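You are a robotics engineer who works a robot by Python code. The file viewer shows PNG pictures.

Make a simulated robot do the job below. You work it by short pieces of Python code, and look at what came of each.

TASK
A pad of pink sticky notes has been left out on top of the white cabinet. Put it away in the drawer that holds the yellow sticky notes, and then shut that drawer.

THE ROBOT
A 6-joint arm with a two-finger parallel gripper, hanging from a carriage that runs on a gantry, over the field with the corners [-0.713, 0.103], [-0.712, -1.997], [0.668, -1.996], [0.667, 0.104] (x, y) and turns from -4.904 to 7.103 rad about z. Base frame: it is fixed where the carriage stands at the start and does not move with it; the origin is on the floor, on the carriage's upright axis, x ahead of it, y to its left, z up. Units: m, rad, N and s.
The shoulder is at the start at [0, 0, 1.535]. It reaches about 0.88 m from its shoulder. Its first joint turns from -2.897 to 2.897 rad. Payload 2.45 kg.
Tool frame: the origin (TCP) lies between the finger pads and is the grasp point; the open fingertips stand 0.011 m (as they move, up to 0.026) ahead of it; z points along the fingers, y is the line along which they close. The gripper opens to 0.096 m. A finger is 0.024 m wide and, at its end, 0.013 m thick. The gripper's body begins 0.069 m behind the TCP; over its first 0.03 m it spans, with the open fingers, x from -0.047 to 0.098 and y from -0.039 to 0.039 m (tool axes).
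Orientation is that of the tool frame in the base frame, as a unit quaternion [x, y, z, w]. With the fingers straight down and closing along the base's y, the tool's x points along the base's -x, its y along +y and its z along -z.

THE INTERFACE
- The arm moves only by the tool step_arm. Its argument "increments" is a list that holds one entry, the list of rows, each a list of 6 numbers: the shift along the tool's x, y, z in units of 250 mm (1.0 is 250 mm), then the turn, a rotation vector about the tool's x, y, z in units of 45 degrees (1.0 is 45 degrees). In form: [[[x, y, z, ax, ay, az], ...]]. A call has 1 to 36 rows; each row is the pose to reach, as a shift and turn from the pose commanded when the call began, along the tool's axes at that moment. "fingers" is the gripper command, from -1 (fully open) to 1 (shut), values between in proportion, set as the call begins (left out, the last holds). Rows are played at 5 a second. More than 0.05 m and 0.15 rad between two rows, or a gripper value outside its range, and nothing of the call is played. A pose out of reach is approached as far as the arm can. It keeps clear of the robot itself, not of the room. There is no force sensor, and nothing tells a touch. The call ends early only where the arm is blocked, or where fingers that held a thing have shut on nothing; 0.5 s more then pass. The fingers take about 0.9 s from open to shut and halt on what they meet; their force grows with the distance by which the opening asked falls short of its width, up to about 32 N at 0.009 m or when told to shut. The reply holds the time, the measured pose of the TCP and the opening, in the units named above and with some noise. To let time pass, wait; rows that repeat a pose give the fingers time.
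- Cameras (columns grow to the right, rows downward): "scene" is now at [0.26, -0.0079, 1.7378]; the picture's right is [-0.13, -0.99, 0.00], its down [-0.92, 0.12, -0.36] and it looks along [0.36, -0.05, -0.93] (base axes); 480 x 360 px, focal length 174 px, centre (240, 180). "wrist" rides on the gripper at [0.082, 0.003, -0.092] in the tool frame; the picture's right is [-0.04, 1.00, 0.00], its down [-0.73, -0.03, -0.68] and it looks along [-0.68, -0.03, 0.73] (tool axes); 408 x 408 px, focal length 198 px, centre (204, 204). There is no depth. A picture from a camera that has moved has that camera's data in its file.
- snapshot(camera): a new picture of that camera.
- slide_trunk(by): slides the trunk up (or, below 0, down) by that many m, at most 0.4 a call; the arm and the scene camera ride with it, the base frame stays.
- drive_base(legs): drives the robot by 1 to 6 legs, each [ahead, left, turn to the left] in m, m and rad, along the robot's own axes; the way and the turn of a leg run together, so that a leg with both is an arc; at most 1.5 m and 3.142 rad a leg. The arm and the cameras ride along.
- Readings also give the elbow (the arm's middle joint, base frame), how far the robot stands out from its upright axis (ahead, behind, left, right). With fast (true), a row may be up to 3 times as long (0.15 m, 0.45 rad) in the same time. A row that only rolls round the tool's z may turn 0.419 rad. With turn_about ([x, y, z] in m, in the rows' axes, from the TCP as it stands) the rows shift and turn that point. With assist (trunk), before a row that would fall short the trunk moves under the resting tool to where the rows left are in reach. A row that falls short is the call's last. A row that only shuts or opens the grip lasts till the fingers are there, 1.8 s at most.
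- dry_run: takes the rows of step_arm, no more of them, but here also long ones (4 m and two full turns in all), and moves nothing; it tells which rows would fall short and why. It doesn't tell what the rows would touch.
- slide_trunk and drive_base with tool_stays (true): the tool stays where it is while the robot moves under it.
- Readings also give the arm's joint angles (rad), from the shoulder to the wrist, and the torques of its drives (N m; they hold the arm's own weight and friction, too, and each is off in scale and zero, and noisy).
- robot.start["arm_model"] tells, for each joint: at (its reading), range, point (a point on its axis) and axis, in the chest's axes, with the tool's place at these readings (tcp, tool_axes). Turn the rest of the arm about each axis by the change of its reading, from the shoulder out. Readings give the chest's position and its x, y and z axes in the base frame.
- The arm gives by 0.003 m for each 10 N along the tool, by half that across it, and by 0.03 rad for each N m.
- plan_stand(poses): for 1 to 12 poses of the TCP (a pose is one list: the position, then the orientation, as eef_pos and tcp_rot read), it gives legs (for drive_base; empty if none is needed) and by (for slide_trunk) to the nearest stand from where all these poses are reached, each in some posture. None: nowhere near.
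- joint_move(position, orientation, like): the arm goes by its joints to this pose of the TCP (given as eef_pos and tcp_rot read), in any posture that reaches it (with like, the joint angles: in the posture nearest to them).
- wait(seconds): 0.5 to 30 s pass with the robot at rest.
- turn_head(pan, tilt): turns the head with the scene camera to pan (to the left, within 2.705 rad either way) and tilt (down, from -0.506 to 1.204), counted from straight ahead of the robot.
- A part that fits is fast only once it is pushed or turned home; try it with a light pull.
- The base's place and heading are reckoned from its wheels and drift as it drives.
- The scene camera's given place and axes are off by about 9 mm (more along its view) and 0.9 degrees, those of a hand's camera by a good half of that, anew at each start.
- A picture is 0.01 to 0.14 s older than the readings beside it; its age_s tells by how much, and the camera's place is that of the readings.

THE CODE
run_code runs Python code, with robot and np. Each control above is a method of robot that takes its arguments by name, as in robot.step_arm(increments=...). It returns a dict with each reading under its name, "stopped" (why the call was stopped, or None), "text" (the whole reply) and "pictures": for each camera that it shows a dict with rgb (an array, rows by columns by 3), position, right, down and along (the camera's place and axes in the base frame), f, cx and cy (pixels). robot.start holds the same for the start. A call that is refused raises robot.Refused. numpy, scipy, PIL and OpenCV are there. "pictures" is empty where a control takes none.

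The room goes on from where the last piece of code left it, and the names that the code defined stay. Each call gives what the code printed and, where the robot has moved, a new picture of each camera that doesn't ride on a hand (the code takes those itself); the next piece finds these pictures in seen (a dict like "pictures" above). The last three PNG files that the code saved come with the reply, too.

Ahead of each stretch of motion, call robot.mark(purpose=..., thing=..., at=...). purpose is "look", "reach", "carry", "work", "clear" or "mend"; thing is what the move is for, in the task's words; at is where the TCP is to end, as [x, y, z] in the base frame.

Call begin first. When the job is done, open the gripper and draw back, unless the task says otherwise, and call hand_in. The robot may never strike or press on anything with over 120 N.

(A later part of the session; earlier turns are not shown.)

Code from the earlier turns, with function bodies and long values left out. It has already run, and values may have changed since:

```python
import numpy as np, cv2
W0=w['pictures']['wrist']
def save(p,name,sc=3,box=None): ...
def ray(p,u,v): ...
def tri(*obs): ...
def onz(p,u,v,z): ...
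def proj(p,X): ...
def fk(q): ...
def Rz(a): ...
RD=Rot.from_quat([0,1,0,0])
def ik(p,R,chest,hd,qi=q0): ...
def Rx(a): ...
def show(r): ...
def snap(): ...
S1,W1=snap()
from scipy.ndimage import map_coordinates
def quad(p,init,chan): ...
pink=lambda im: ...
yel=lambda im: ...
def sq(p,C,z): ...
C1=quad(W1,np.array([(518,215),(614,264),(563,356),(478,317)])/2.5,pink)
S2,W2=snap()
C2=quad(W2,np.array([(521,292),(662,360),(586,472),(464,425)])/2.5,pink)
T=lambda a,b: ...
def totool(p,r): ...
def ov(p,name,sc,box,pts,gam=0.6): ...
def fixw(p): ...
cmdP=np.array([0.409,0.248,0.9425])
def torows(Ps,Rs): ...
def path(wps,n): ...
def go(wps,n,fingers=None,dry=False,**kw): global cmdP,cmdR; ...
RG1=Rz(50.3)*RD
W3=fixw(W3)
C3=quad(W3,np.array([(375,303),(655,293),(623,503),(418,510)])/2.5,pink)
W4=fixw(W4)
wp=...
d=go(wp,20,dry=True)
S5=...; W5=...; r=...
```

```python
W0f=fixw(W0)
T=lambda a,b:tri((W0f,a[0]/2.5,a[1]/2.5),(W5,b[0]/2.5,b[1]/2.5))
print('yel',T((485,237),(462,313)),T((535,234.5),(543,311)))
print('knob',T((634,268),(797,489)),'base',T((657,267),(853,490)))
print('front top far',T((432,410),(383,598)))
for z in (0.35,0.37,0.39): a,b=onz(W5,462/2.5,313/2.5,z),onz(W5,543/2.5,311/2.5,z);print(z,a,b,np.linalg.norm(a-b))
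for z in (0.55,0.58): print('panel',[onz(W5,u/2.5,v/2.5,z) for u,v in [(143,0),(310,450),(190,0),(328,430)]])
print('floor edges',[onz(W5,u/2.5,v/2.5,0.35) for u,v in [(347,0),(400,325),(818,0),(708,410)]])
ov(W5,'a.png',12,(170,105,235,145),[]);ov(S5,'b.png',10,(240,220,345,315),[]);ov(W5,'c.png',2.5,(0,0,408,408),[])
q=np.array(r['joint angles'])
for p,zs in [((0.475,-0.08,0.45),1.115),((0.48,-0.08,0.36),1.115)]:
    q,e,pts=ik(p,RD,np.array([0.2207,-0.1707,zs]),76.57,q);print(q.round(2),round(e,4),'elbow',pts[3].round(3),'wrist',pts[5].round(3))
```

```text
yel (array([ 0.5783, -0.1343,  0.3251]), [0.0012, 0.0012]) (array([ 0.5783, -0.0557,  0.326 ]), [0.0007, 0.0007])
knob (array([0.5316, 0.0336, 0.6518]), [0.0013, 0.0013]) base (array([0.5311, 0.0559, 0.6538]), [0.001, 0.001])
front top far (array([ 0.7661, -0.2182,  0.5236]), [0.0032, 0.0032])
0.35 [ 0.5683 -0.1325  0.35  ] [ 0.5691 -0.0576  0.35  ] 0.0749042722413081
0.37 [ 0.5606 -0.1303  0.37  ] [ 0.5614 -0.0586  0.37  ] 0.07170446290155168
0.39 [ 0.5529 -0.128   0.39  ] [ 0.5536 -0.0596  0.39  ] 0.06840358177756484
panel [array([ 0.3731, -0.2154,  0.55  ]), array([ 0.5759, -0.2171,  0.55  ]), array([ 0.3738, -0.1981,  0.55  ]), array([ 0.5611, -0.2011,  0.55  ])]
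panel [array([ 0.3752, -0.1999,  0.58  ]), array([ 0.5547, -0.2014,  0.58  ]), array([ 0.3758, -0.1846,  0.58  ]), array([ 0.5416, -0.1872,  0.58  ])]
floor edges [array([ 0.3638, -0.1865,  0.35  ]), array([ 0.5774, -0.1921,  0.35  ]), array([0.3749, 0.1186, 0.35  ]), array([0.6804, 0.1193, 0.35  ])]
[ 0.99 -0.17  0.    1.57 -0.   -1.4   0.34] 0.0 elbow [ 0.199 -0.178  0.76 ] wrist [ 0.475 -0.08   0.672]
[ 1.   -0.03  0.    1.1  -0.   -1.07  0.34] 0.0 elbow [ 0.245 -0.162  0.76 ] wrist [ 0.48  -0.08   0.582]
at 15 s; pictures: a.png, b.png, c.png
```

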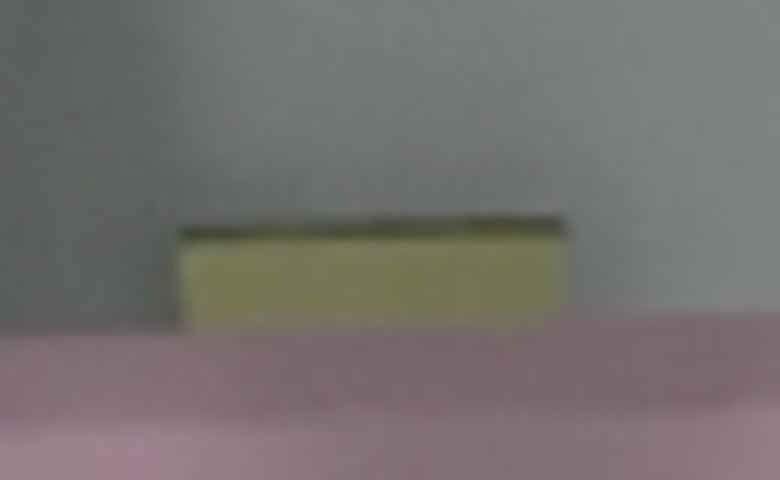

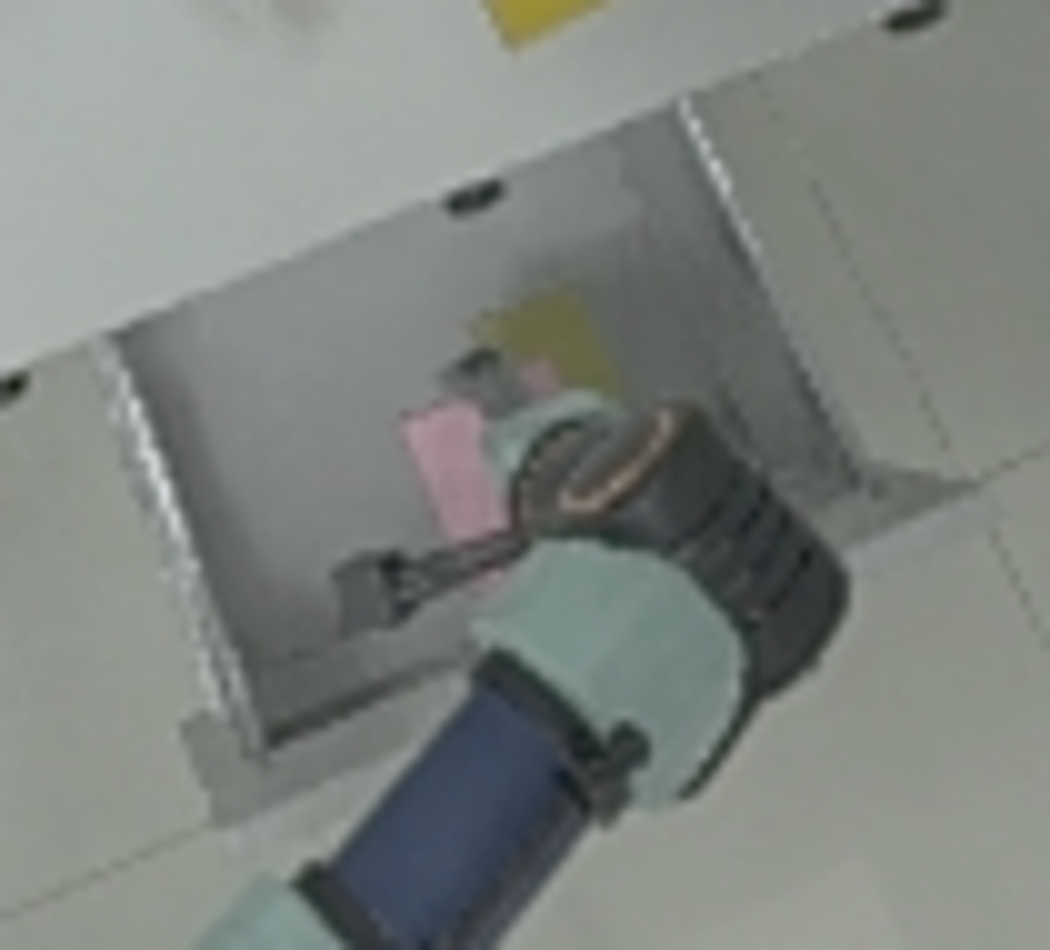

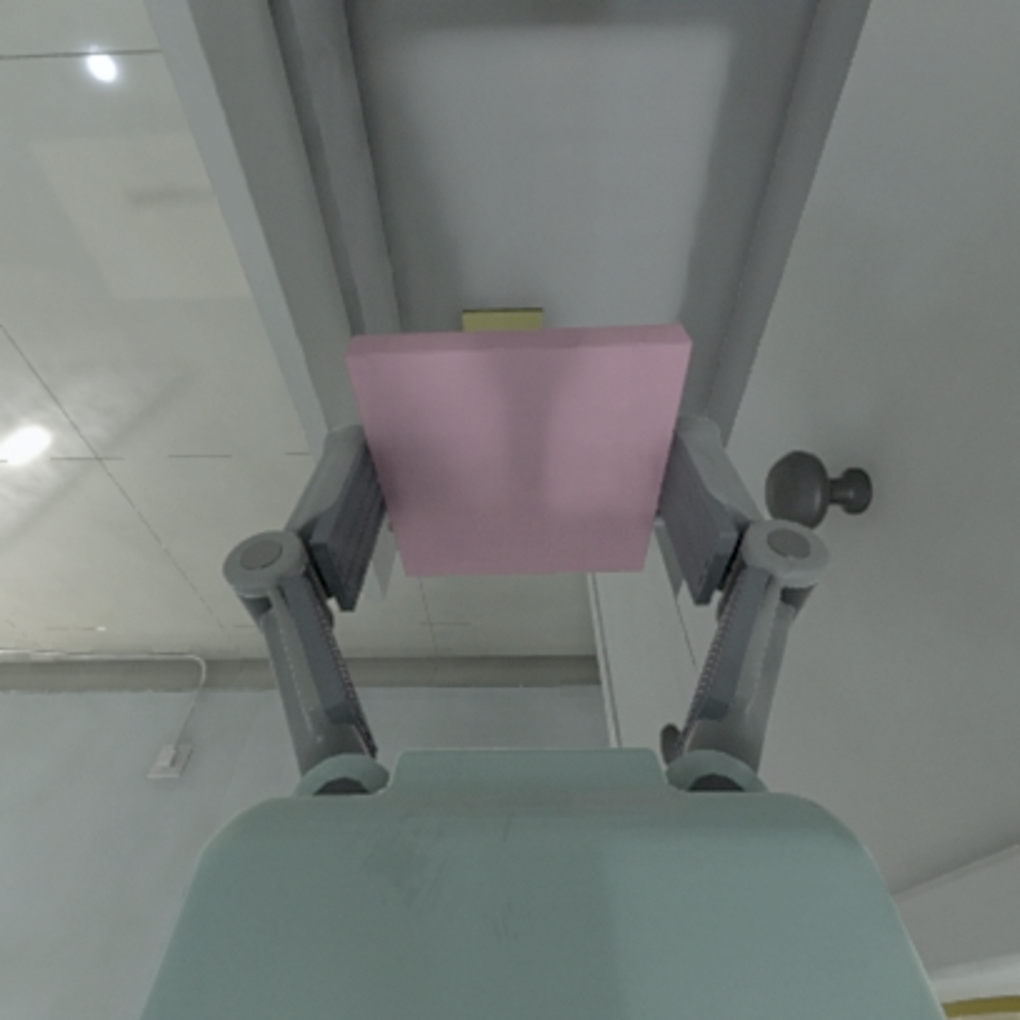

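```python
robot.mark(purpose='carry',thing='pad of pink sticky notes',at=[0.485,-0.085,0.355])
r=robot.slide_trunk(by=-0.25);print(r['text'])
cmdP=cmdP+np.array([0,0,r['chest position'][2]-1.3851])
S6,W6=snap();W6=fixw(W6);ov(W6,'w.png',2.5,(0,0,408,408),[]);save(S6,'s.png',3)
```

```text
t: 18.4
eef_pos: [0.4746, -0.0804, 0.4706]
tcp_rot: [-0.002, 1.0, -0.002, 0.001]
grip_width: 0.0764
joint angles: [0.993, -0.173, 0.0, 1.573, -0.003, -1.4, 0.34]
joint torques: [-0.91, 6.35, -0.11, 9.2, -0.06, 0.13, -0.03]
elbow: [0.197, -0.1793, 0.7798]
trunk travel left (down, up): [-0.088, 0.514]
robot x, y, heading: [0.2246, -0.1667, 1.338]
stands out: [0.284, 0.095, 0.109, 0.277]
chest position: [0.2209, -0.1694, 1.134]
chest axes: [[0.2322, 0.9727, 0.0], [-0.9727, 0.2322, 0.0], [0.0, 0.0, 1.0]]
head pan, tilt: [-0.131, 1.201]
at 18 s; pictures: scene, w.png, s.png
```

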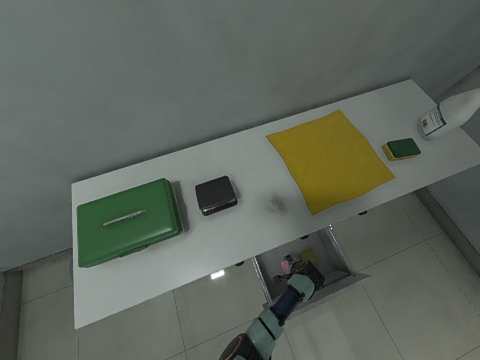

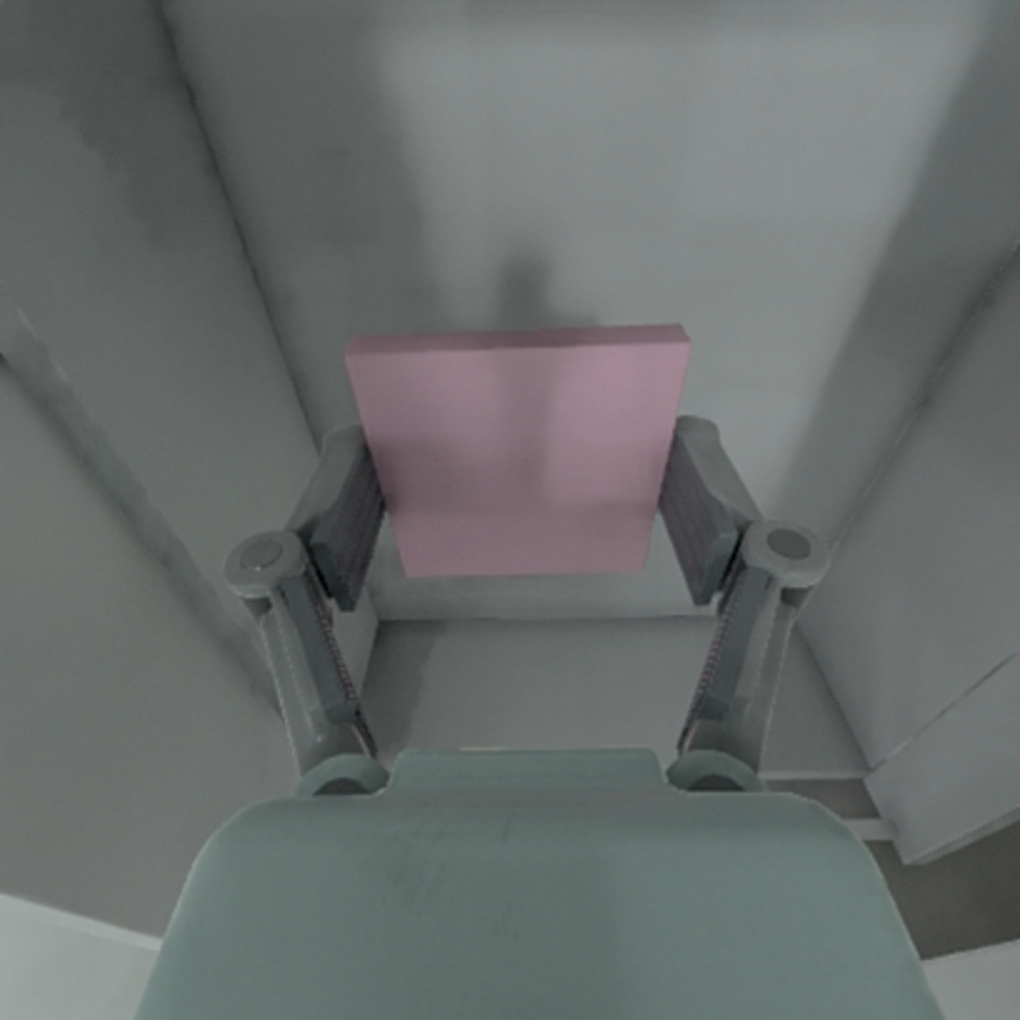

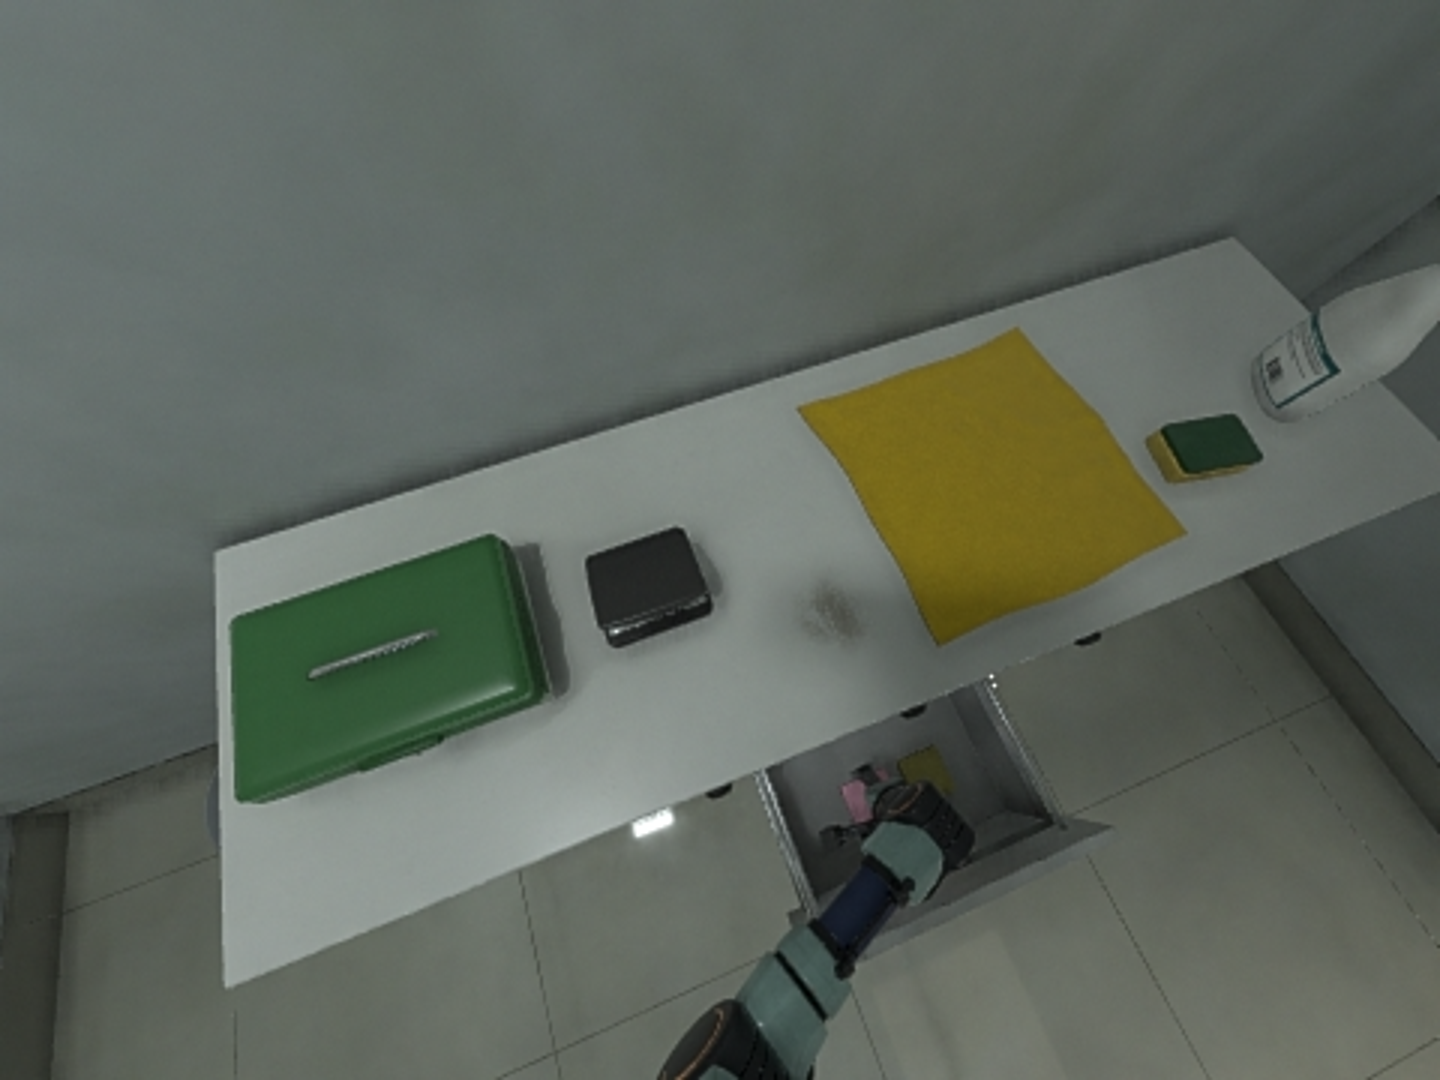

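```python
def prof(p,a,b,w=8):
    F=np.asarray(p['rgb']).astype(float).mean(2);a=np.array(a)/2.5;b=np.array(b)/2.5;t=(b-a)/np.linalg.norm(b-a);n=np.array([t[1],-t[0]])
    ss=np.arange(-w,w+.1,1);out=[]
    for s in np.linspace(0,1,60):
        xy=a+(b-a)*s+ss[:,None]*n;out.append(map_coordinates(F,[xy[:,1]-.5,xy[:,0]-.5],order=1,mode='nearest'))
    out=np.array(out);print(n.round(2));print(out[:30].mean(0).round(1));print(out[30:].mean(0).round(1))
np.set_printoptions(linewidth=200,suppress=True)
L={'f5':(W5,(347,10),(400,320)),'f6':(W6,(172,45),(315,440)),'b5':(W5,(815,10),(708,405)),'b6':(W6,(1010,255),(840,535))}
for k,v in L.items(): print(k);prof(*v)
for z in (0.32,0.33,0.34,0.35):
    print(z)
    for k,(p,a,b) in L.items():
        A=onz(p,a[0]/2.5,a[1]/2.5,z);B=onz(p,b[0]/2.5,b[1]/2.5,z);print(' ',k,A,B,'y@.5',round(A[1]+(B[1]-A[1])*(0.5-A[0])/(B[0]-A[0]),4))
print('corner',tri((W0f,130+313/6,790/6),(W6,380/2.5,621/2.5)))
print('upper panel lower far corner',tri((W5,675/2.5,598/2.5),(W6,912/2.5,865/2.5)))
```

```text
f5
[ 0.99 -0.17]
[49.9 48.2 46.2 44.3 42.7 41.9 40.5 33.1 25.7 26.8 29.2 31.  33.4 36.2 38.8 40.8 42.5]
[52.9 52.5 51.8 50.7 48.8 47.5 46.5 43.5 35.4 33.5 35.5 37.2 38.8 40.8 42.9 44.5 45.8]
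f6
[ 0.94 -0.34]
[34.8 33.9 32.9 31.6 30.1 28.8 27.3 24.5 22.  24.5 28.5 30.7 32.1 33.9 35.7 37.2 38.6]
[46.6 45.8 44.8 43.6 42.1 40.8 38.9 33.3 28.  30.2 33.3 35.1 36.8 38.7 40.8 42.3 43.3]
b5
[0.97 0.26]
[48.1 47.3 46.2 44.7 42.9 40.8 38.9 37.6 39.  43.5 45.3 46.3 47.4 48.7 50.2 51.7 52.7]
[50.4 49.7 48.8 47.3 45.7 44.2 42.6 41.5 43.2 45.3 46.1 47.4 48.5 49.7 51.2 52.5 53.3]
b6
[0.85 0.52]
[44.3 43.2 41.6 39.8 37.9 36.2 34.2 33.5 34.8 34.8 34.8 36.  37.7 39.7 41.5 43.  44.4]
[56.2 55.1 53.8 52.1 50.3 48.4 46.6 45.6 46.4 45.7 44.2 45.  46.9 48.5 50.2 52.  53.4]
0.32
  f5 [ 0.3669 -0.1946  0.32  ] [ 0.5845 -0.1984  0.32  ] y@.5 -0.1969
  f6 [ 0.385 -0.2    0.32 ] [ 0.555  -0.2013  0.32  ] y@.5 -0.2009
  b5 [0.3787 0.1314 0.32  ] [0.6927 0.1308 0.32  ] y@.5 0.1312
  b6 [0.4672 0.1418 0.32  ] [0.6474 0.1403 0.32  ] y@.5 0.1415
0.33
  f5 [ 0.3674 -0.1923  0.33  ] [ 0.5806 -0.196   0.33  ] y@.5 -0.1946
  f6 [ 0.3853 -0.195   0.33  ] [ 0.5482 -0.1962  0.33  ] y@.5 -0.1958
  b5 [0.379  0.1271 0.33  ] [0.6865 0.1265 0.33  ] y@.5 0.1269
  b6 [0.464  0.1327 0.33  ] [0.6368 0.1312 0.33  ] y@.5 0.1324
0.34
  f5 [ 0.3679 -0.19    0.34  ] [ 0.5767 -0.1936  0.34  ] y@.5 -0.1923
  f6 [ 0.3855 -0.19    0.34  ] [ 0.5414 -0.1912  0.34  ] y@.5 -0.1909
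  b5 [0.3792 0.1227 0.34  ] [0.6804 0.1222 0.34  ] y@.5 0.1225
  b6 [0.4609 0.1235 0.34  ] [0.6262 0.1221 0.34  ] y@.5 0.1232
0.35
  f5 [ 0.3684 -0.1877  0.35  ] [ 0.5727 -0.1912  0.35  ] y@.5 -0.19
  f6 [ 0.3857 -0.185   0.35  ] [ 0.5346 -0.1861  0.35  ] y@.5 -0.1858
  b5 [0.3795 0.1184 0.35  ] [0.6742 0.1179 0.35  ] y@.5 0.1182
  b6 [0.4577 0.1144 0.35  ] [0.6155 0.113  0.35  ] y@.5 0.114
corner (array([ 0.7193, -0.1956,  0.334 ]), [0.0004, 0.0004])
upper panel lower far corner (array([0.7495, 0.0937, 0.5103]), [0.0443, 0.0443])
at 18 s; pictures: none, as the robot has not moved
```

```python
robot.mark(purpose='carry',thing='pad of pink sticky notes',at=[0.485,-0.083,0.358])
cmdP[2]=0.4697
wp=[((0.485,-0.083,0.362),RD)]
d=go(wp,8,dry=True);print(d['text'])
if 'every row' in d['text']:
    r=go(wp,8)
    S7,W7=snap();W7=fixw(W7);ov(W7,'w.png',2.5,(0,0,408,408),[]);ov(S7,'s.png',8,(245,215,380,330),[])
```

```text
every row is in reach
t: 20.5
eef_pos: [0.4849, -0.0836, 0.3623]
tcp_rot: [-0.002, 1.0, -0.002, 0.001]
grip_width: 0.0764
joint angles: [1.018, 0.016, 0.0, 0.976, -0.003, -0.99, 0.319]
joint torques: [-0.84, 8.69, -0.38, 7.78, -0.05, 0.14, -0.03]
elbow: [0.2619, -0.1564, 0.7833]
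joints allow a turn about the tool's z of: [2.618, -3.316]
trunk travel left (down, up): [-0.088, 0.514]
robot x, y, heading: [0.2246, -0.1667, 1.338]
stands out: [0.284, 0.095, 0.109, 0.29]
chest position: [0.2208, -0.1694, 1.134]
chest axes: [[0.2322, 0.9727, 0.0], [-0.9727, 0.2322, 0.0], [0.0, 0.0, 1.0]]
head pan, tilt: [-0.131, 1.201]
cmd [ 0.485 -0.083  0.362] [0. 1. 0. 0.]
at 20 s; pictures: scene, w.png, s.png
```

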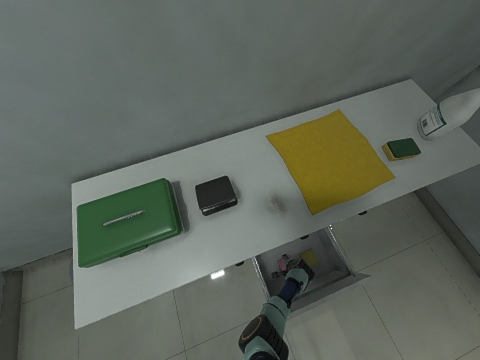

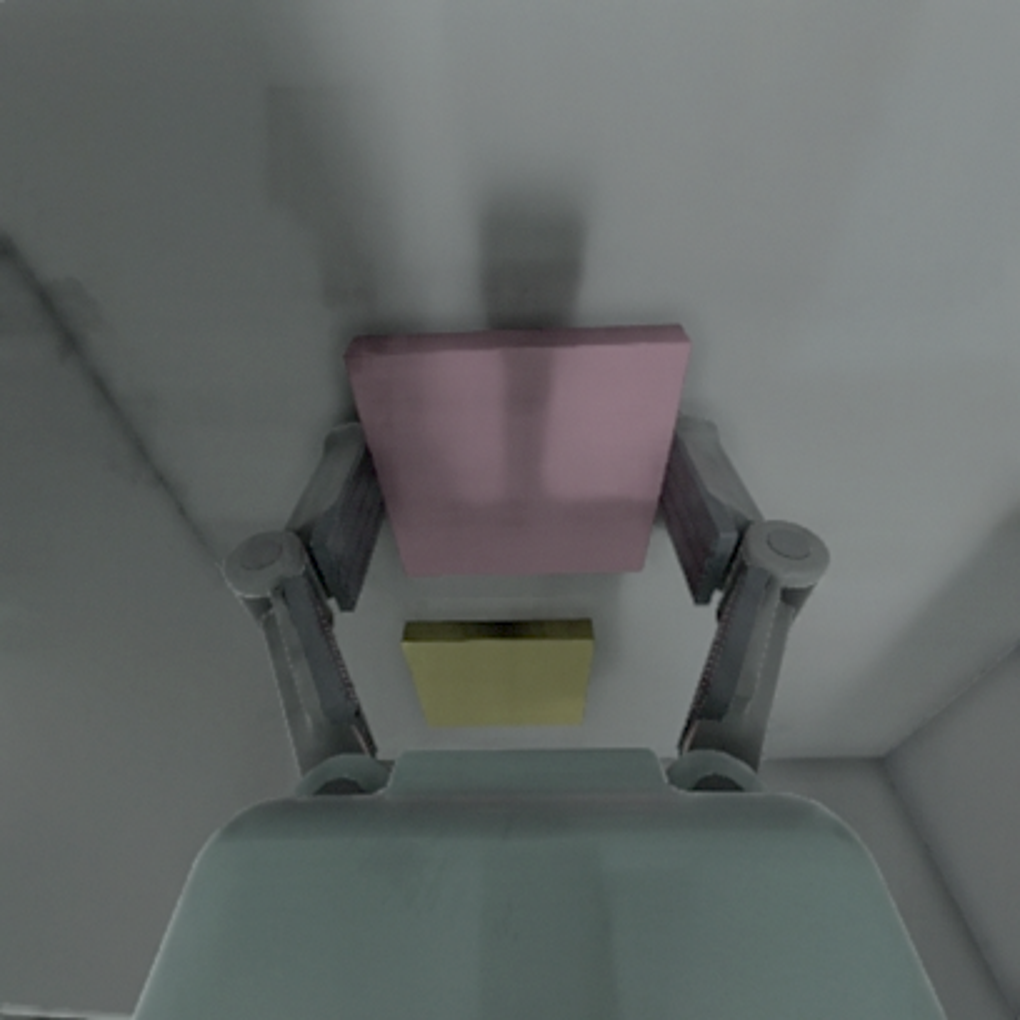

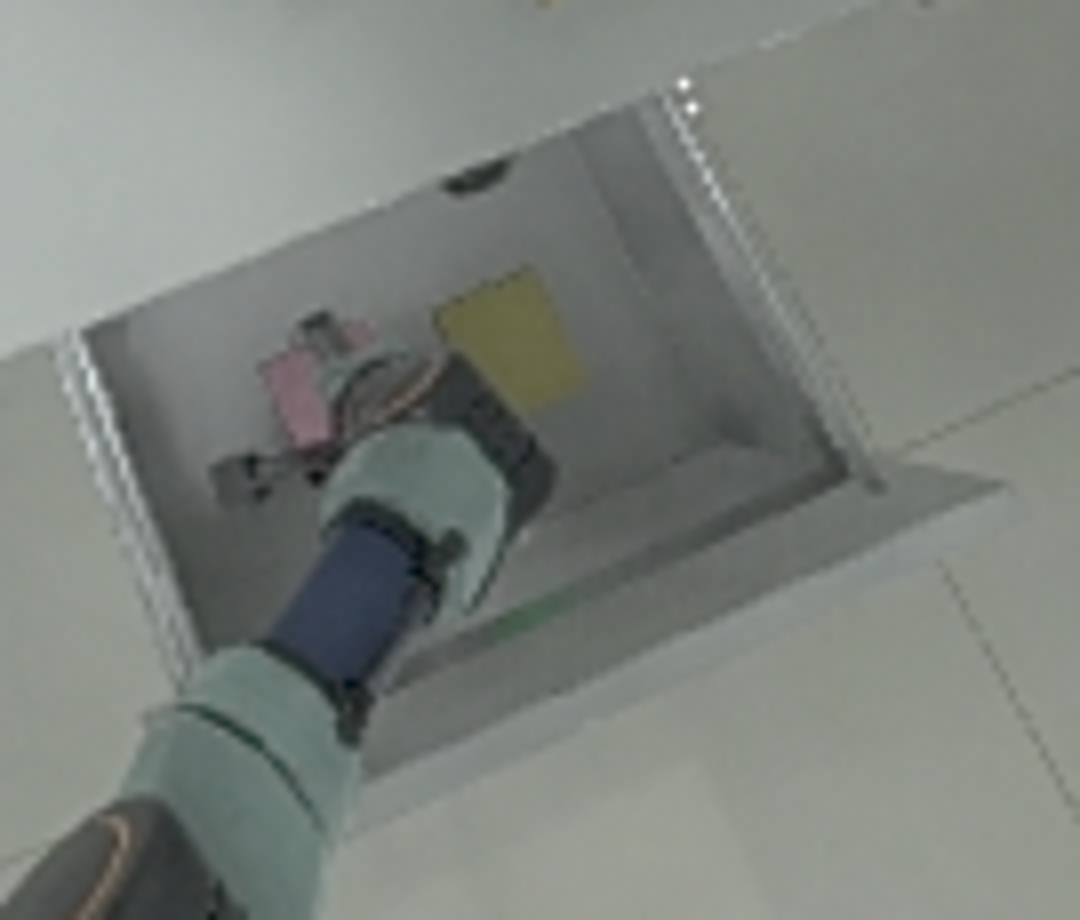

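```python
CY=quad(W7,np.array([(402,643),(594,638),(582,724),(428,727)])/2.5,yel);print(CY)
CY[0,1]=643/2.5;CY[1,1]=638/2.5
CP=quad(W7,np.array([(345,355),(692,342),(643,571),(407,577)])/2.5,pink)
for z in (0.345,0.35,0.355): sq(W7,CY,z)
for z in (0.345,0.35,0.355): sq(W7,CP,z)
print(tri((W5,170+178/12,105+241/12),(W7,402/2.5,643/2.5)),tri((W5,170+566/12,105+235/12),(W7,594/2.5,638/2.5)))
for z in (0.335,0.34,0.345): print(z,onz(W7,100/2.5,385/2.5,z),onz(W7,884/2.5,756/2.5,z),onz(W7,980/2.5,678/2.5,z))
```

```text
[[160.22130518 256.43125517]
 [237.99956246 255.41503924]
 [232.62383397 289.98222791]
 [171.383158   290.91970503]]
0.345 [ 0.6116 -0.095   0.345 ] [0.0775 0.0784 0.0774 0.0777] [ 0.7 89.6  0.2 89.6]
0.35 [ 0.602  -0.0945  0.35  ] [0.074  0.0748 0.0739 0.0742] [ 0.7 89.5  0.2 89.6]
0.355 [ 0.5923 -0.0939  0.355 ] [0.0703 0.0712 0.0703 0.0706] [ 0.7 89.6  0.2 89.6]
0.345 [ 0.4918 -0.0835  0.345 ] [0.0812 0.0812 0.0805 0.0804] [ 0.2  0.  89.6  0.5]
0.35 [ 0.4876 -0.0835  0.35  ] [0.0775 0.0774 0.0769 0.0768] [ 0.1  0.  89.7  0.4]
0.355 [ 0.4834 -0.0835  0.355 ] [0.0737 0.0737 0.0732 0.0731] [ 0.2  0.1 89.7  0.5]
(array([ 0.5691, -0.1323,  0.3475]), [0.0005, 0.0005]) (array([ 0.5711, -0.057 ,  0.3457]), [0.0004, 0.0004])
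0.335 [ 0.4621 -0.1947  0.335 ] [0.7221 0.1309 0.335 ] [0.6282 0.1319 0.335 ]
0.34 [ 0.4595 -0.19    0.34  ] [0.7086 0.1219 0.34  ] [0.6186 0.1229 0.34  ]
0.345 [ 0.4569 -0.1853  0.345 ] [0.6951 0.1129 0.345 ] [0.6091 0.1139 0.345 ]
at 20 s; pictures: none, as the robot has not moved
```

```python
r=go([((0.485,-0.083,0.3572),RD)],2)
robot.mark(purpose='clear',thing='pad of pink sticky notes',at=[0.485,-0.088,0.56])
r=go([((0.485,-0.083,0.3572),RD)],1,fingers=-1.0)
S8,W8=snap();W8=fixw(W8);ov(W8,'w.png',2.5,(0,0,408,408),[])
def xline(p,a,b):
    o,d1=ray(p,a[0]/2.5,a[1]/2.5);_,d2=ray(p,b[0]/2.5,b[1]/2.5);n=np.cross(d1,d2);n/=np.linalg.norm(n);return n,n@o
def isect(l1,l2,xs=(0.5,0.65)):
    return [np.linalg.solve([l1[0],l2[0],[1,0,0]],[l1[1],l2[1],x]).round(4) for x in xs]
print('panel top inner edge',isect(xline(W5,(190,0),(328,430)),xline(W6,(0,893),(160,938))))
print('upper panel lower edge',isect(xline(W5,(871,0),(727,443)),xline(W6,(922,962),(1020,937)),(0.5,0.65,0.75)))
print('same w0',isect(xline(W0f,(665,0),(615,400)),xline(W6,(922,962),(1020,937)),(0.5,0.65,0.75)))
def ony(p,u,v,y):
    o,d=ray(p,u,v);return (o+d*(y-o[1])/d[1]).round(4)
print('knob',[onz(W0f,130+158/6,528/6,z) for z in (0.42,0.43,0.44)])
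print('upper knob base',[ony(W5,856/2.5,490/2.5,y) for y in (0.05,0.055,0.06)])
```

```text
t: 21.3
eef_pos: [0.485, -0.0853, 0.3574]
tcp_rot: [-0.002, 1.0, -0.001, 0.002]
grip_width: 0.0764
joint angles: [1.019, 0.03, 0.0, 0.939, -0.003, -0.967, 0.314]
joint torques: [-0.76, 7.57, -0.8, 7.54, 0.1, 0.19, -0.11]
elbow: [0.2667, -0.1535, 0.7824]
joints allow a turn about the tool's z of: [2.618, -3.316]
trunk travel left (down, up): [-0.088, 0.514]
robot x, y, heading: [0.2245, -0.1667, 1.338]
stands out: [0.284, 0.095, 0.109, 0.291]
chest position: [0.2208, -0.1694, 1.134]
chest axes: [[0.2322, 0.9727, 0.0], [-0.9727, 0.2322, 0.0], [0.0, 0.0, 1.0]]
head pan, tilt: [-0.131, 1.201]
cmd [ 0.485  -0.083   0.3572] [0. 1. 0. 0.]
t: 22.1
eef_pos: [0.4857, -0.0837, 0.358]
tcp_rot: [-0.002, 1.0, -0.001, 0.002]
grip_width: 0.0961
joint angles: [1.019, 0.031, 0.0, 0.932, -0.003, -0.962, 0.314]
joint torques: [-1.13, 8.16, -0.32, 7.6, -0.06, 0.07, -0.08]
elbow: [0.267, -0.1551, 0.7824]
joints allow a turn about the tool's z of: [2.618, -3.316]
trunk travel left (down, up): [-0.088, 0.514]
robot x, y, heading: [0.2246, -0.1667, 1.338]
stands out: [0.284, 0.095, 0.109, 0.291]
chest position: [0.2209, -0.1694, 1.134]
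chest axes: [[0.2322, 0.9727, 0.0], [-0.9727, 0.2322, 0.0], [0.0, 0.0, 1.0]]
head pan, tilt: [-0.131, 1.201]
cmd [ 0.485  -0.083   0.3572] [0. 1. 0. 0.]
panel top inner edge [array([ 0.5   , -0.2056,  0.5378]), array([ 0.65  , -0.208 ,  0.5377])]
upper panel lower edge [array([0.5   , 0.0559, 0.5398]), array([0.65  , 0.0535, 0.5427]), array([0.75  , 0.052 , 0.5446])]
same w0 [array([0.5   , 0.0551, 0.54  ]), array([0.65  , 0.0534, 0.5427]), array([0.75  , 0.0523, 0.5445])]
knob [array([ 0.5293, -0.2546,  0.42  ]), array([ 0.5272, -0.2524,  0.43  ]), array([ 0.5251, -0.2502,  0.44  ])]
upper knob base [array([0.5226, 0.05  , 0.6626]), array([0.5276, 0.055 , 0.6569]), array([0.5327, 0.06  , 0.6512])]
at 22 s; pictures: scene, w.png
```

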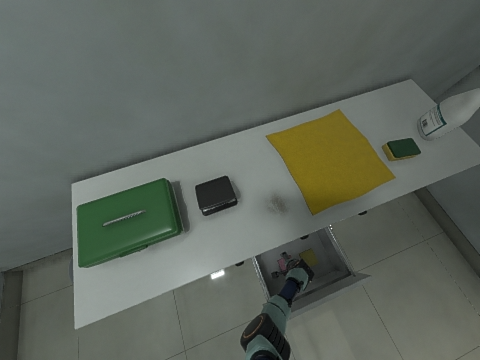

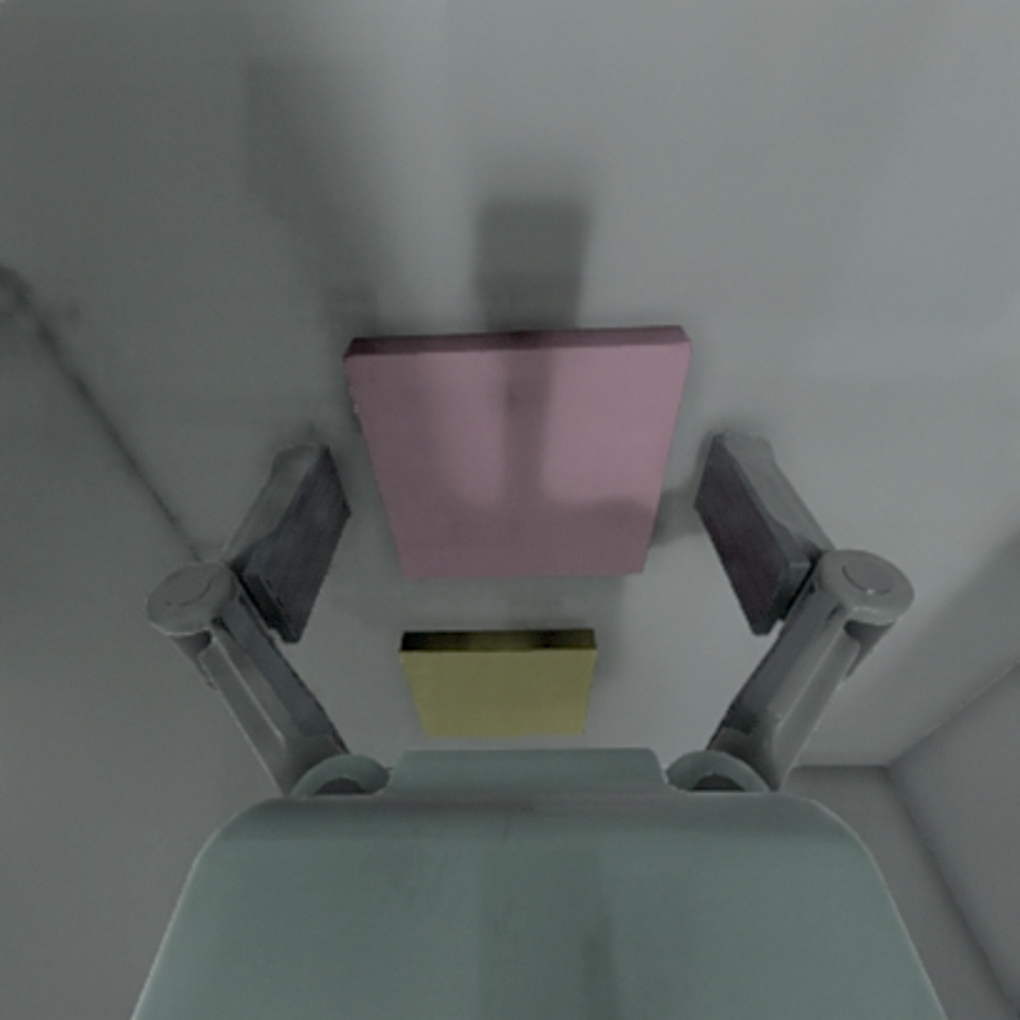

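```python
CH=np.array([0.2208,-0.1694,1.134])
def chk(wps,n,q):
    Ps,Rs=path(wps,n)
    for p,R in zip(Ps,Rs):
        q,e,pts=ik(p,R,CH,76.57,q)
        G=R.apply([[0,y,z] for y,z in [(.013,.026),(-.013,.026),(.032,-.022),(-.032,-.022),(.045,-.069),(-.045,-.069),(.05,-.12)]])+p
        dy=np.maximum(np.maximum(-0.225-G[:,1],G[:,1]+0.205),0);dz=np.maximum(G[:,2]-0.54,0)
        print(p.round(3),q.round(2),round(e,4),'elb',pts[3].round(2),'wr',pts[5].round(2),'clr',np.hypot(dy,dz).min().round(3))
    return q
RP=Rx(48)*RD
up=[((0.487,-0.09,0.53),RD)]
arc=[((0.493,-0.14,0.59),Rx(3)*RD),((0.503,-0.23,0.60),Rx(13)*RD),((0.512,-0.29,0.555),Rx(30)*RD),((0.52,-0.28,0.49),RP)]
q=chk(up+arc,22,np.array(r['joint angles']))
for y in (-0.2,-0.1,0.03):
    q,e,pts=ik((0.52,y,0.49),RP,CH,76.57,q);print(y,q.round(2),round(e,4),pts[3].round(2),pts[5].round(2))
print(go(up+arc+[((0.52,0.03,0.49),RP)],36,dry=True)['text'])
```

```text
[ 0.485 -0.083  0.362] [ 1.02  0.02  0.    0.97 -0.   -0.99  0.32] 0.0 elb [ 0.26 -0.16  0.78] wr [ 0.49 -0.08  0.58] clr 0.077
[ 0.485 -0.083  0.374] [ 1.02 -0.01  0.    1.05 -0.   -1.04  0.32] 0.0 elb [ 0.25 -0.16  0.78] wr [ 0.49 -0.08  0.6 ] clr 0.077
[ 0.485 -0.083  0.393] [ 1.02 -0.05  0.    1.17 -0.   -1.13  0.32] 0.0 elb [ 0.24 -0.16  0.78] wr [ 0.49 -0.08  0.61] clr 0.077
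[ 0.485 -0.084  0.418] [ 1.02 -0.09  0.    1.31 -0.   -1.22  0.31] 0.0 elb [ 0.23 -0.17  0.78] wr [ 0.49 -0.08  0.64] clr 0.076
[ 0.485 -0.084  0.446] [ 1.03 -0.12  0.    1.44 -0.   -1.32  0.31] 0.0 elb [ 0.21 -0.17  0.78] wr [ 0.49 -0.08  0.67] clr 0.076
[ 0.486 -0.086  0.476] [ 1.03 -0.15  0.    1.58 -0.   -1.42  0.31] 0.0 elb [ 0.2  -0.17  0.78] wr [ 0.49 -0.09  0.7 ] clr 0.074
[ 0.486 -0.088  0.507] [ 1.04 -0.17  0.    1.7  -0.   -1.53  0.3 ] 0.0 elb [ 0.2  -0.18  0.78] wr [ 0.49 -0.09  0.73] clr 0.081
[ 0.487 -0.092  0.539] [ 1.06 -0.18  0.    1.81  0.01 -1.63  0.28] 0.0 elb [ 0.19 -0.18  0.78] wr [ 0.49 -0.09  0.76] clr 0.083
[ 0.49  -0.114  0.572] [ 1.16 -0.19  0.    1.93  0.03 -1.73  0.19] 0.0 elb [ 0.19 -0.18  0.78] wr [ 0.49 -0.12  0.79] clr 0.079
[ 0.493 -0.143  0.591] [ 1.29 -0.19  0.    1.99  0.06 -1.79  0.06] 0.0 elb [ 0.19 -0.17  0.78] wr [ 0.49 -0.16  0.81] clr 0.056
[ 0.497 -0.175  0.596] [ 1.45 -0.18  0.    1.99  0.12 -1.82 -0.09] 0.0 elb [ 0.19 -0.17  0.78] wr [ 0.5  -0.2   0.82] clr 0.035
[ 0.5   -0.209  0.599] [ 1.61 -0.14  0.    1.96  0.18 -1.86 -0.23] 0.0 elb [ 0.21 -0.17  0.78] wr [ 0.5  -0.25  0.82] clr 0.031
[ 0.504 -0.237  0.599] [ 1.75 -0.09  0.    1.9   0.25 -1.9  -0.34] 0.0 elb [ 0.22 -0.17  0.78] wr [ 0.5  -0.29  0.81] clr 0.036
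[ 0.507 -0.263  0.589] [ 1.87 -0.03  0.    1.77  0.32 -1.92 -0.45] 0.0 elb [ 0.24 -0.18  0.78] wr [ 0.51 -0.34  0.8 ] clr 0.033
[ 0.51  -0.283  0.571] [ 1.96  0.04  0.    1.62  0.38 -1.9  -0.55] 0.0 elb [ 0.26 -0.2   0.78] wr [ 0.51 -0.38  0.77] clr 0.038
[ 0.512 -0.29   0.554] [ 2.01  0.09  0.    1.47  0.43 -1.88 -0.61] 0.0 elb [ 0.27 -0.21  0.78] wr [ 0.51 -0.4   0.75] clr 0.041
[ 0.514 -0.29   0.539] [ 2.04  0.14  0.    1.32  0.48 -1.86 -0.66] 0.0 elb [ 0.29 -0.23  0.79] wr [ 0.51 -0.42  0.72] clr 0.039
[ 0.516 -0.289  0.523] [ 2.06  0.19  0.    1.17  0.52 -1.82 -0.71] 0.0 elb [ 0.3  -0.24  0.79] wr [ 0.52 -0.43  0.69] clr 0.037
[ 0.518 -0.286  0.51 ] [ 2.07  0.25  0.    1.01  0.55 -1.78 -0.76] 0.0 elb [ 0.31 -0.25  0.8 ] wr [ 0.52 -0.44  0.67] clr 0.034
[ 0.519 -0.283  0.499] [ 2.08  0.3   0.    0.87  0.57 -1.74 -0.81] 0.0 elb [ 0.32 -0.26  0.81] wr [ 0.52 -0.44  0.65] clr 0.031
[ 0.52  -0.281  0.492] [ 2.08  0.34  0.    0.77  0.58 -1.71 -0.84] 0.0 elb [ 0.33 -0.27  0.81] wr [ 0.52 -0.44  0.64] clr 0.028
[ 0.52 -0.28  0.49] [ 2.08  0.35  0.    0.73  0.58 -1.7  -0.86] 0.0 elb [ 0.34 -0.27  0.81] wr [ 0.52 -0.44  0.64] clr 0.027
-0.2 [ 1.91  0.16  0.    1.01  0.68 -1.69 -0.68] 0.0 [ 0.3  -0.22  0.79] [ 0.52 -0.36  0.64]
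-0.1 [ 1.64  0.02  0.    1.19  0.79 -1.54 -0.47] 0.0 [ 0.26 -0.18  0.78] [ 0.52 -0.26  0.64]
0.03 [ 1.22 -0.02  0.    1.23  0.89 -1.25 -0.2 ] 0.0 [ 0.25 -0.17  0.78] [ 0.52 -0.13  0.64]
every row is in reach
at 22 s; pictures: scene
```

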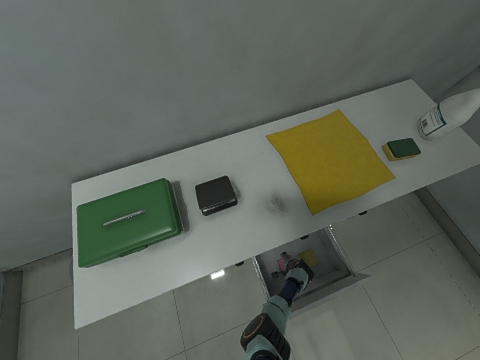

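```python
robot.mark(purpose='clear',thing='pad of pink sticky notes',at=[0.487,-0.09,0.52])
r=go([((0.487,-0.09,0.52),RD)],7)
S9,W9=snap();W9=fixw(W9);ov(W9,'w9.png',2,(0,0,408,408),[])
robot.mark(purpose='reach',thing='drawer that holds the yellow sticky notes',at=[0.52,-0.28,0.49])
r=go(arc,14,fingers=1.0)
S10,W10=snap();W10=fixw(W10);ov(W10,'w.png',2.5,(0,0,408,408),[]);ov(S10,'s.png',6,(220,200,400,360),[])
```

```text
t: 24.0
eef_pos: [0.4851, -0.0895, 0.5208]
tcp_rot: [-0.003, 1.0, 0.0, 0.003]
grip_width: 0.0961
joint angles: [1.042, -0.182, 0.0, 1.749, -0.002, -1.562, 0.291]
joint torques: [-1.03, 6.16, -0.25, 9.28, -0.03, -0.04, -0.08]
elbow: [0.1933, -0.1782, 0.7809]
joints allow a turn about the tool's z of: [2.618, -3.316]
trunk travel left (down, up): [-0.088, 0.514]
robot x, y, heading: [0.2246, -0.1667, 1.338]
stands out: [0.284, 0.094, 0.109, 0.289]
chest position: [0.2209, -0.1694, 1.134]
chest axes: [[0.2322, 0.9727, 0.0], [-0.9727, 0.2322, 0.0], [0.0, 0.0, 1.0]]
head pan, tilt: [-0.131, 1.201]
cmd [ 0.487 -0.09   0.52 ] [0. 1. 0. 0.]
t: 27.3
eef_pos: [0.5186, -0.279, 0.4894]
tcp_rot: [0.0, 0.913, 0.407, 0.0]
grip_width: 0.0003
joint angles: [2.082, 0.347, 0.0, 0.733, 0.585, -1.7, -0.857]
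joint torques: [-0.59, 12.93, -0.66, 7.66, 0.68, -0.78, -0.03]
elbow: [0.3372, -0.2745, 0.8136]
joints allow a turn about the tool's z of: [3.84, -2.094]
trunk travel left (down, up): [-0.088, 0.514]
robot x, y, heading: [0.2246, -0.1667, 1.338]
stands out: [0.284, 0.26, 0.109, 0.412]
chest position: [0.221, -0.1694, 1.134]
chest axes: [[0.2322, 0.9727, 0.0], [-0.9727, 0.2322, -0.0001], [-0.0001, 0.0, 1.0]]
head pan, tilt: [-0.131, 1.201]
cmd [ 0.52 -0.28  0.49] [0.    0.914 0.407 0.   ]
at 27 s; pictures: scene, w9.png, w.png, s.png
```

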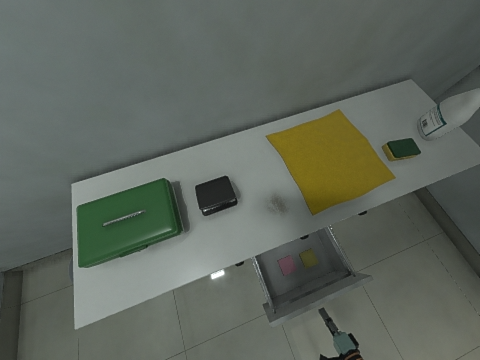

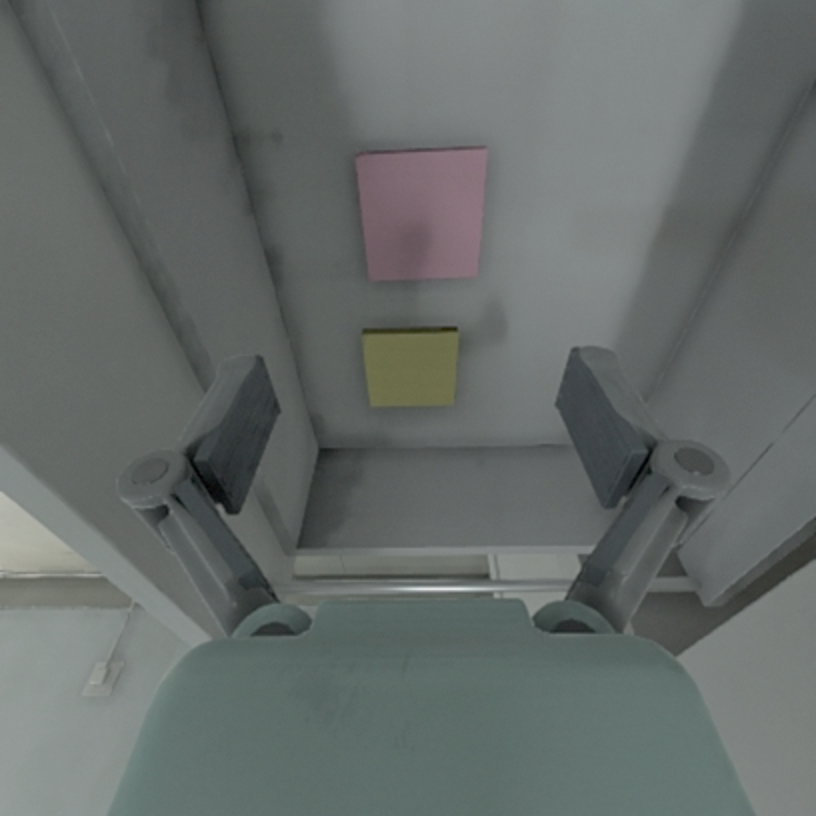

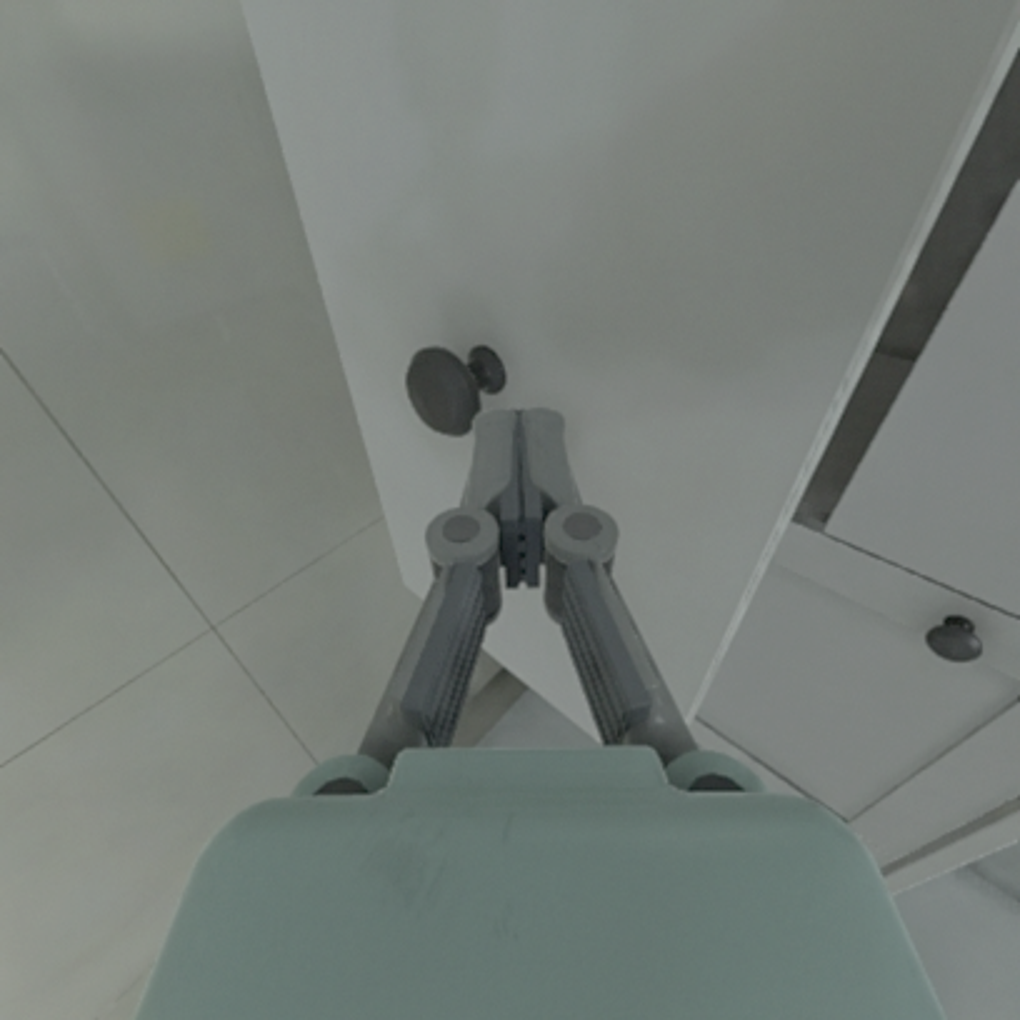

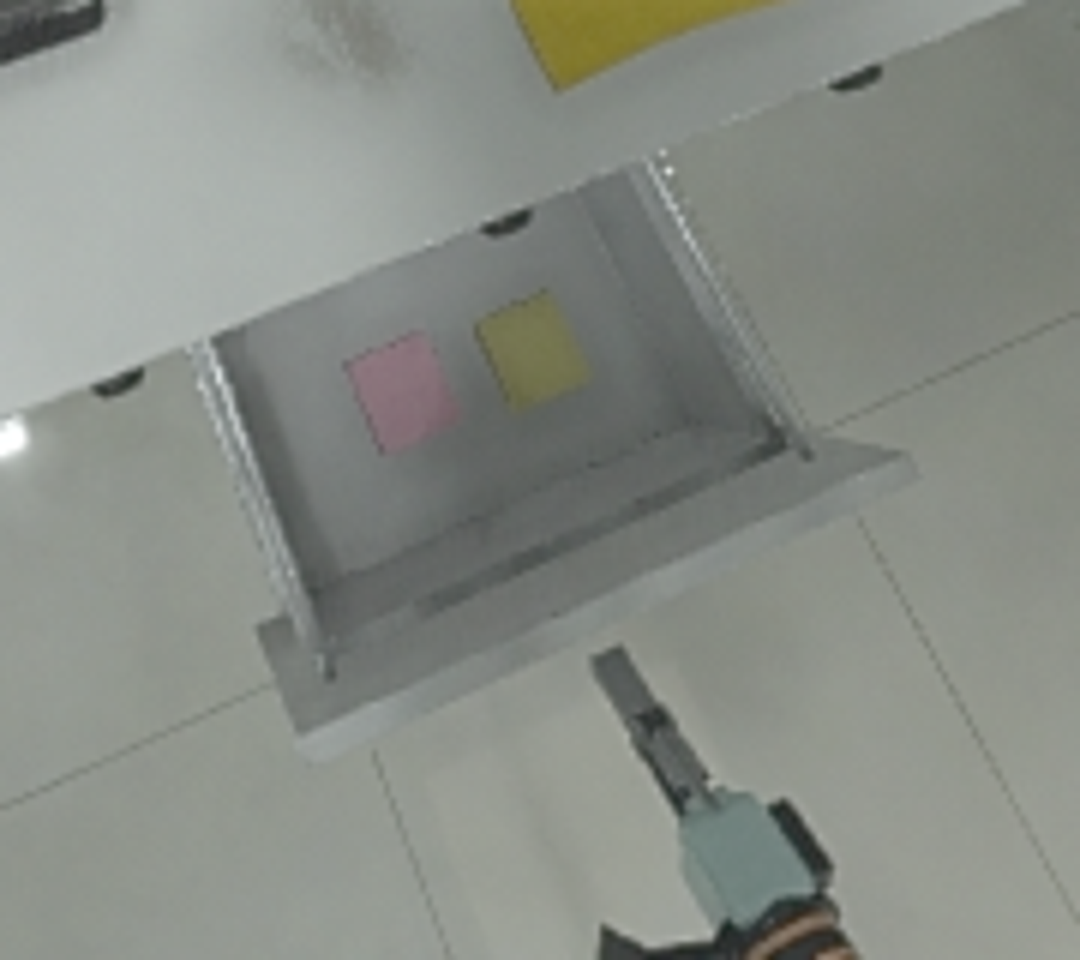

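```python
robot.mark(purpose='work',thing='drawer that holds the yellow sticky notes',at=[0.523,0.03,0.49])
r=go([((0.523,0.019,0.49),RP)],17)
S11,W11=snap();W11=fixw(W11);ov(W11,'w.png',2.5,(0,0,408,408),[]);ov(S11,'s.png',6,(220,200,400,360),[])
```

```text
t: 31.2
eef_pos: [0.5241, 0.0183, 0.4907]
tcp_rot: [0.001, 0.914, 0.406, 0.001]
grip_width: 0.0003
joint angles: [1.257, -0.017, 0.0, 1.229, 0.885, -1.274, -0.22]
joint torques: [-1.3, 7.62, -0.28, 8.86, 0.93, -0.3, 0.05]
elbow: [0.2522, -0.1708, 0.7815]
joints allow a turn about the tool's z of: [3.142, -2.793]
trunk travel left (down, up): [-0.088, 0.514]
robot x, y, heading: [0.2246, -0.1666, 1.338]
stands out: [0.284, 0.094, 0.109, 0.333]
chest position: [0.2209, -0.1695, 1.134]
chest axes: [[0.2321, 0.9727, -0.0001], [-0.9727, 0.2321, -0.0001], [0.0, 0.0001, 1.0]]
head pan, tilt: [-0.131, 1.201]
cmd [0.523 0.019 0.49 ] [0.    0.914 0.407 0.   ]
at 31 s; pictures: scene, w.png, s.png
```

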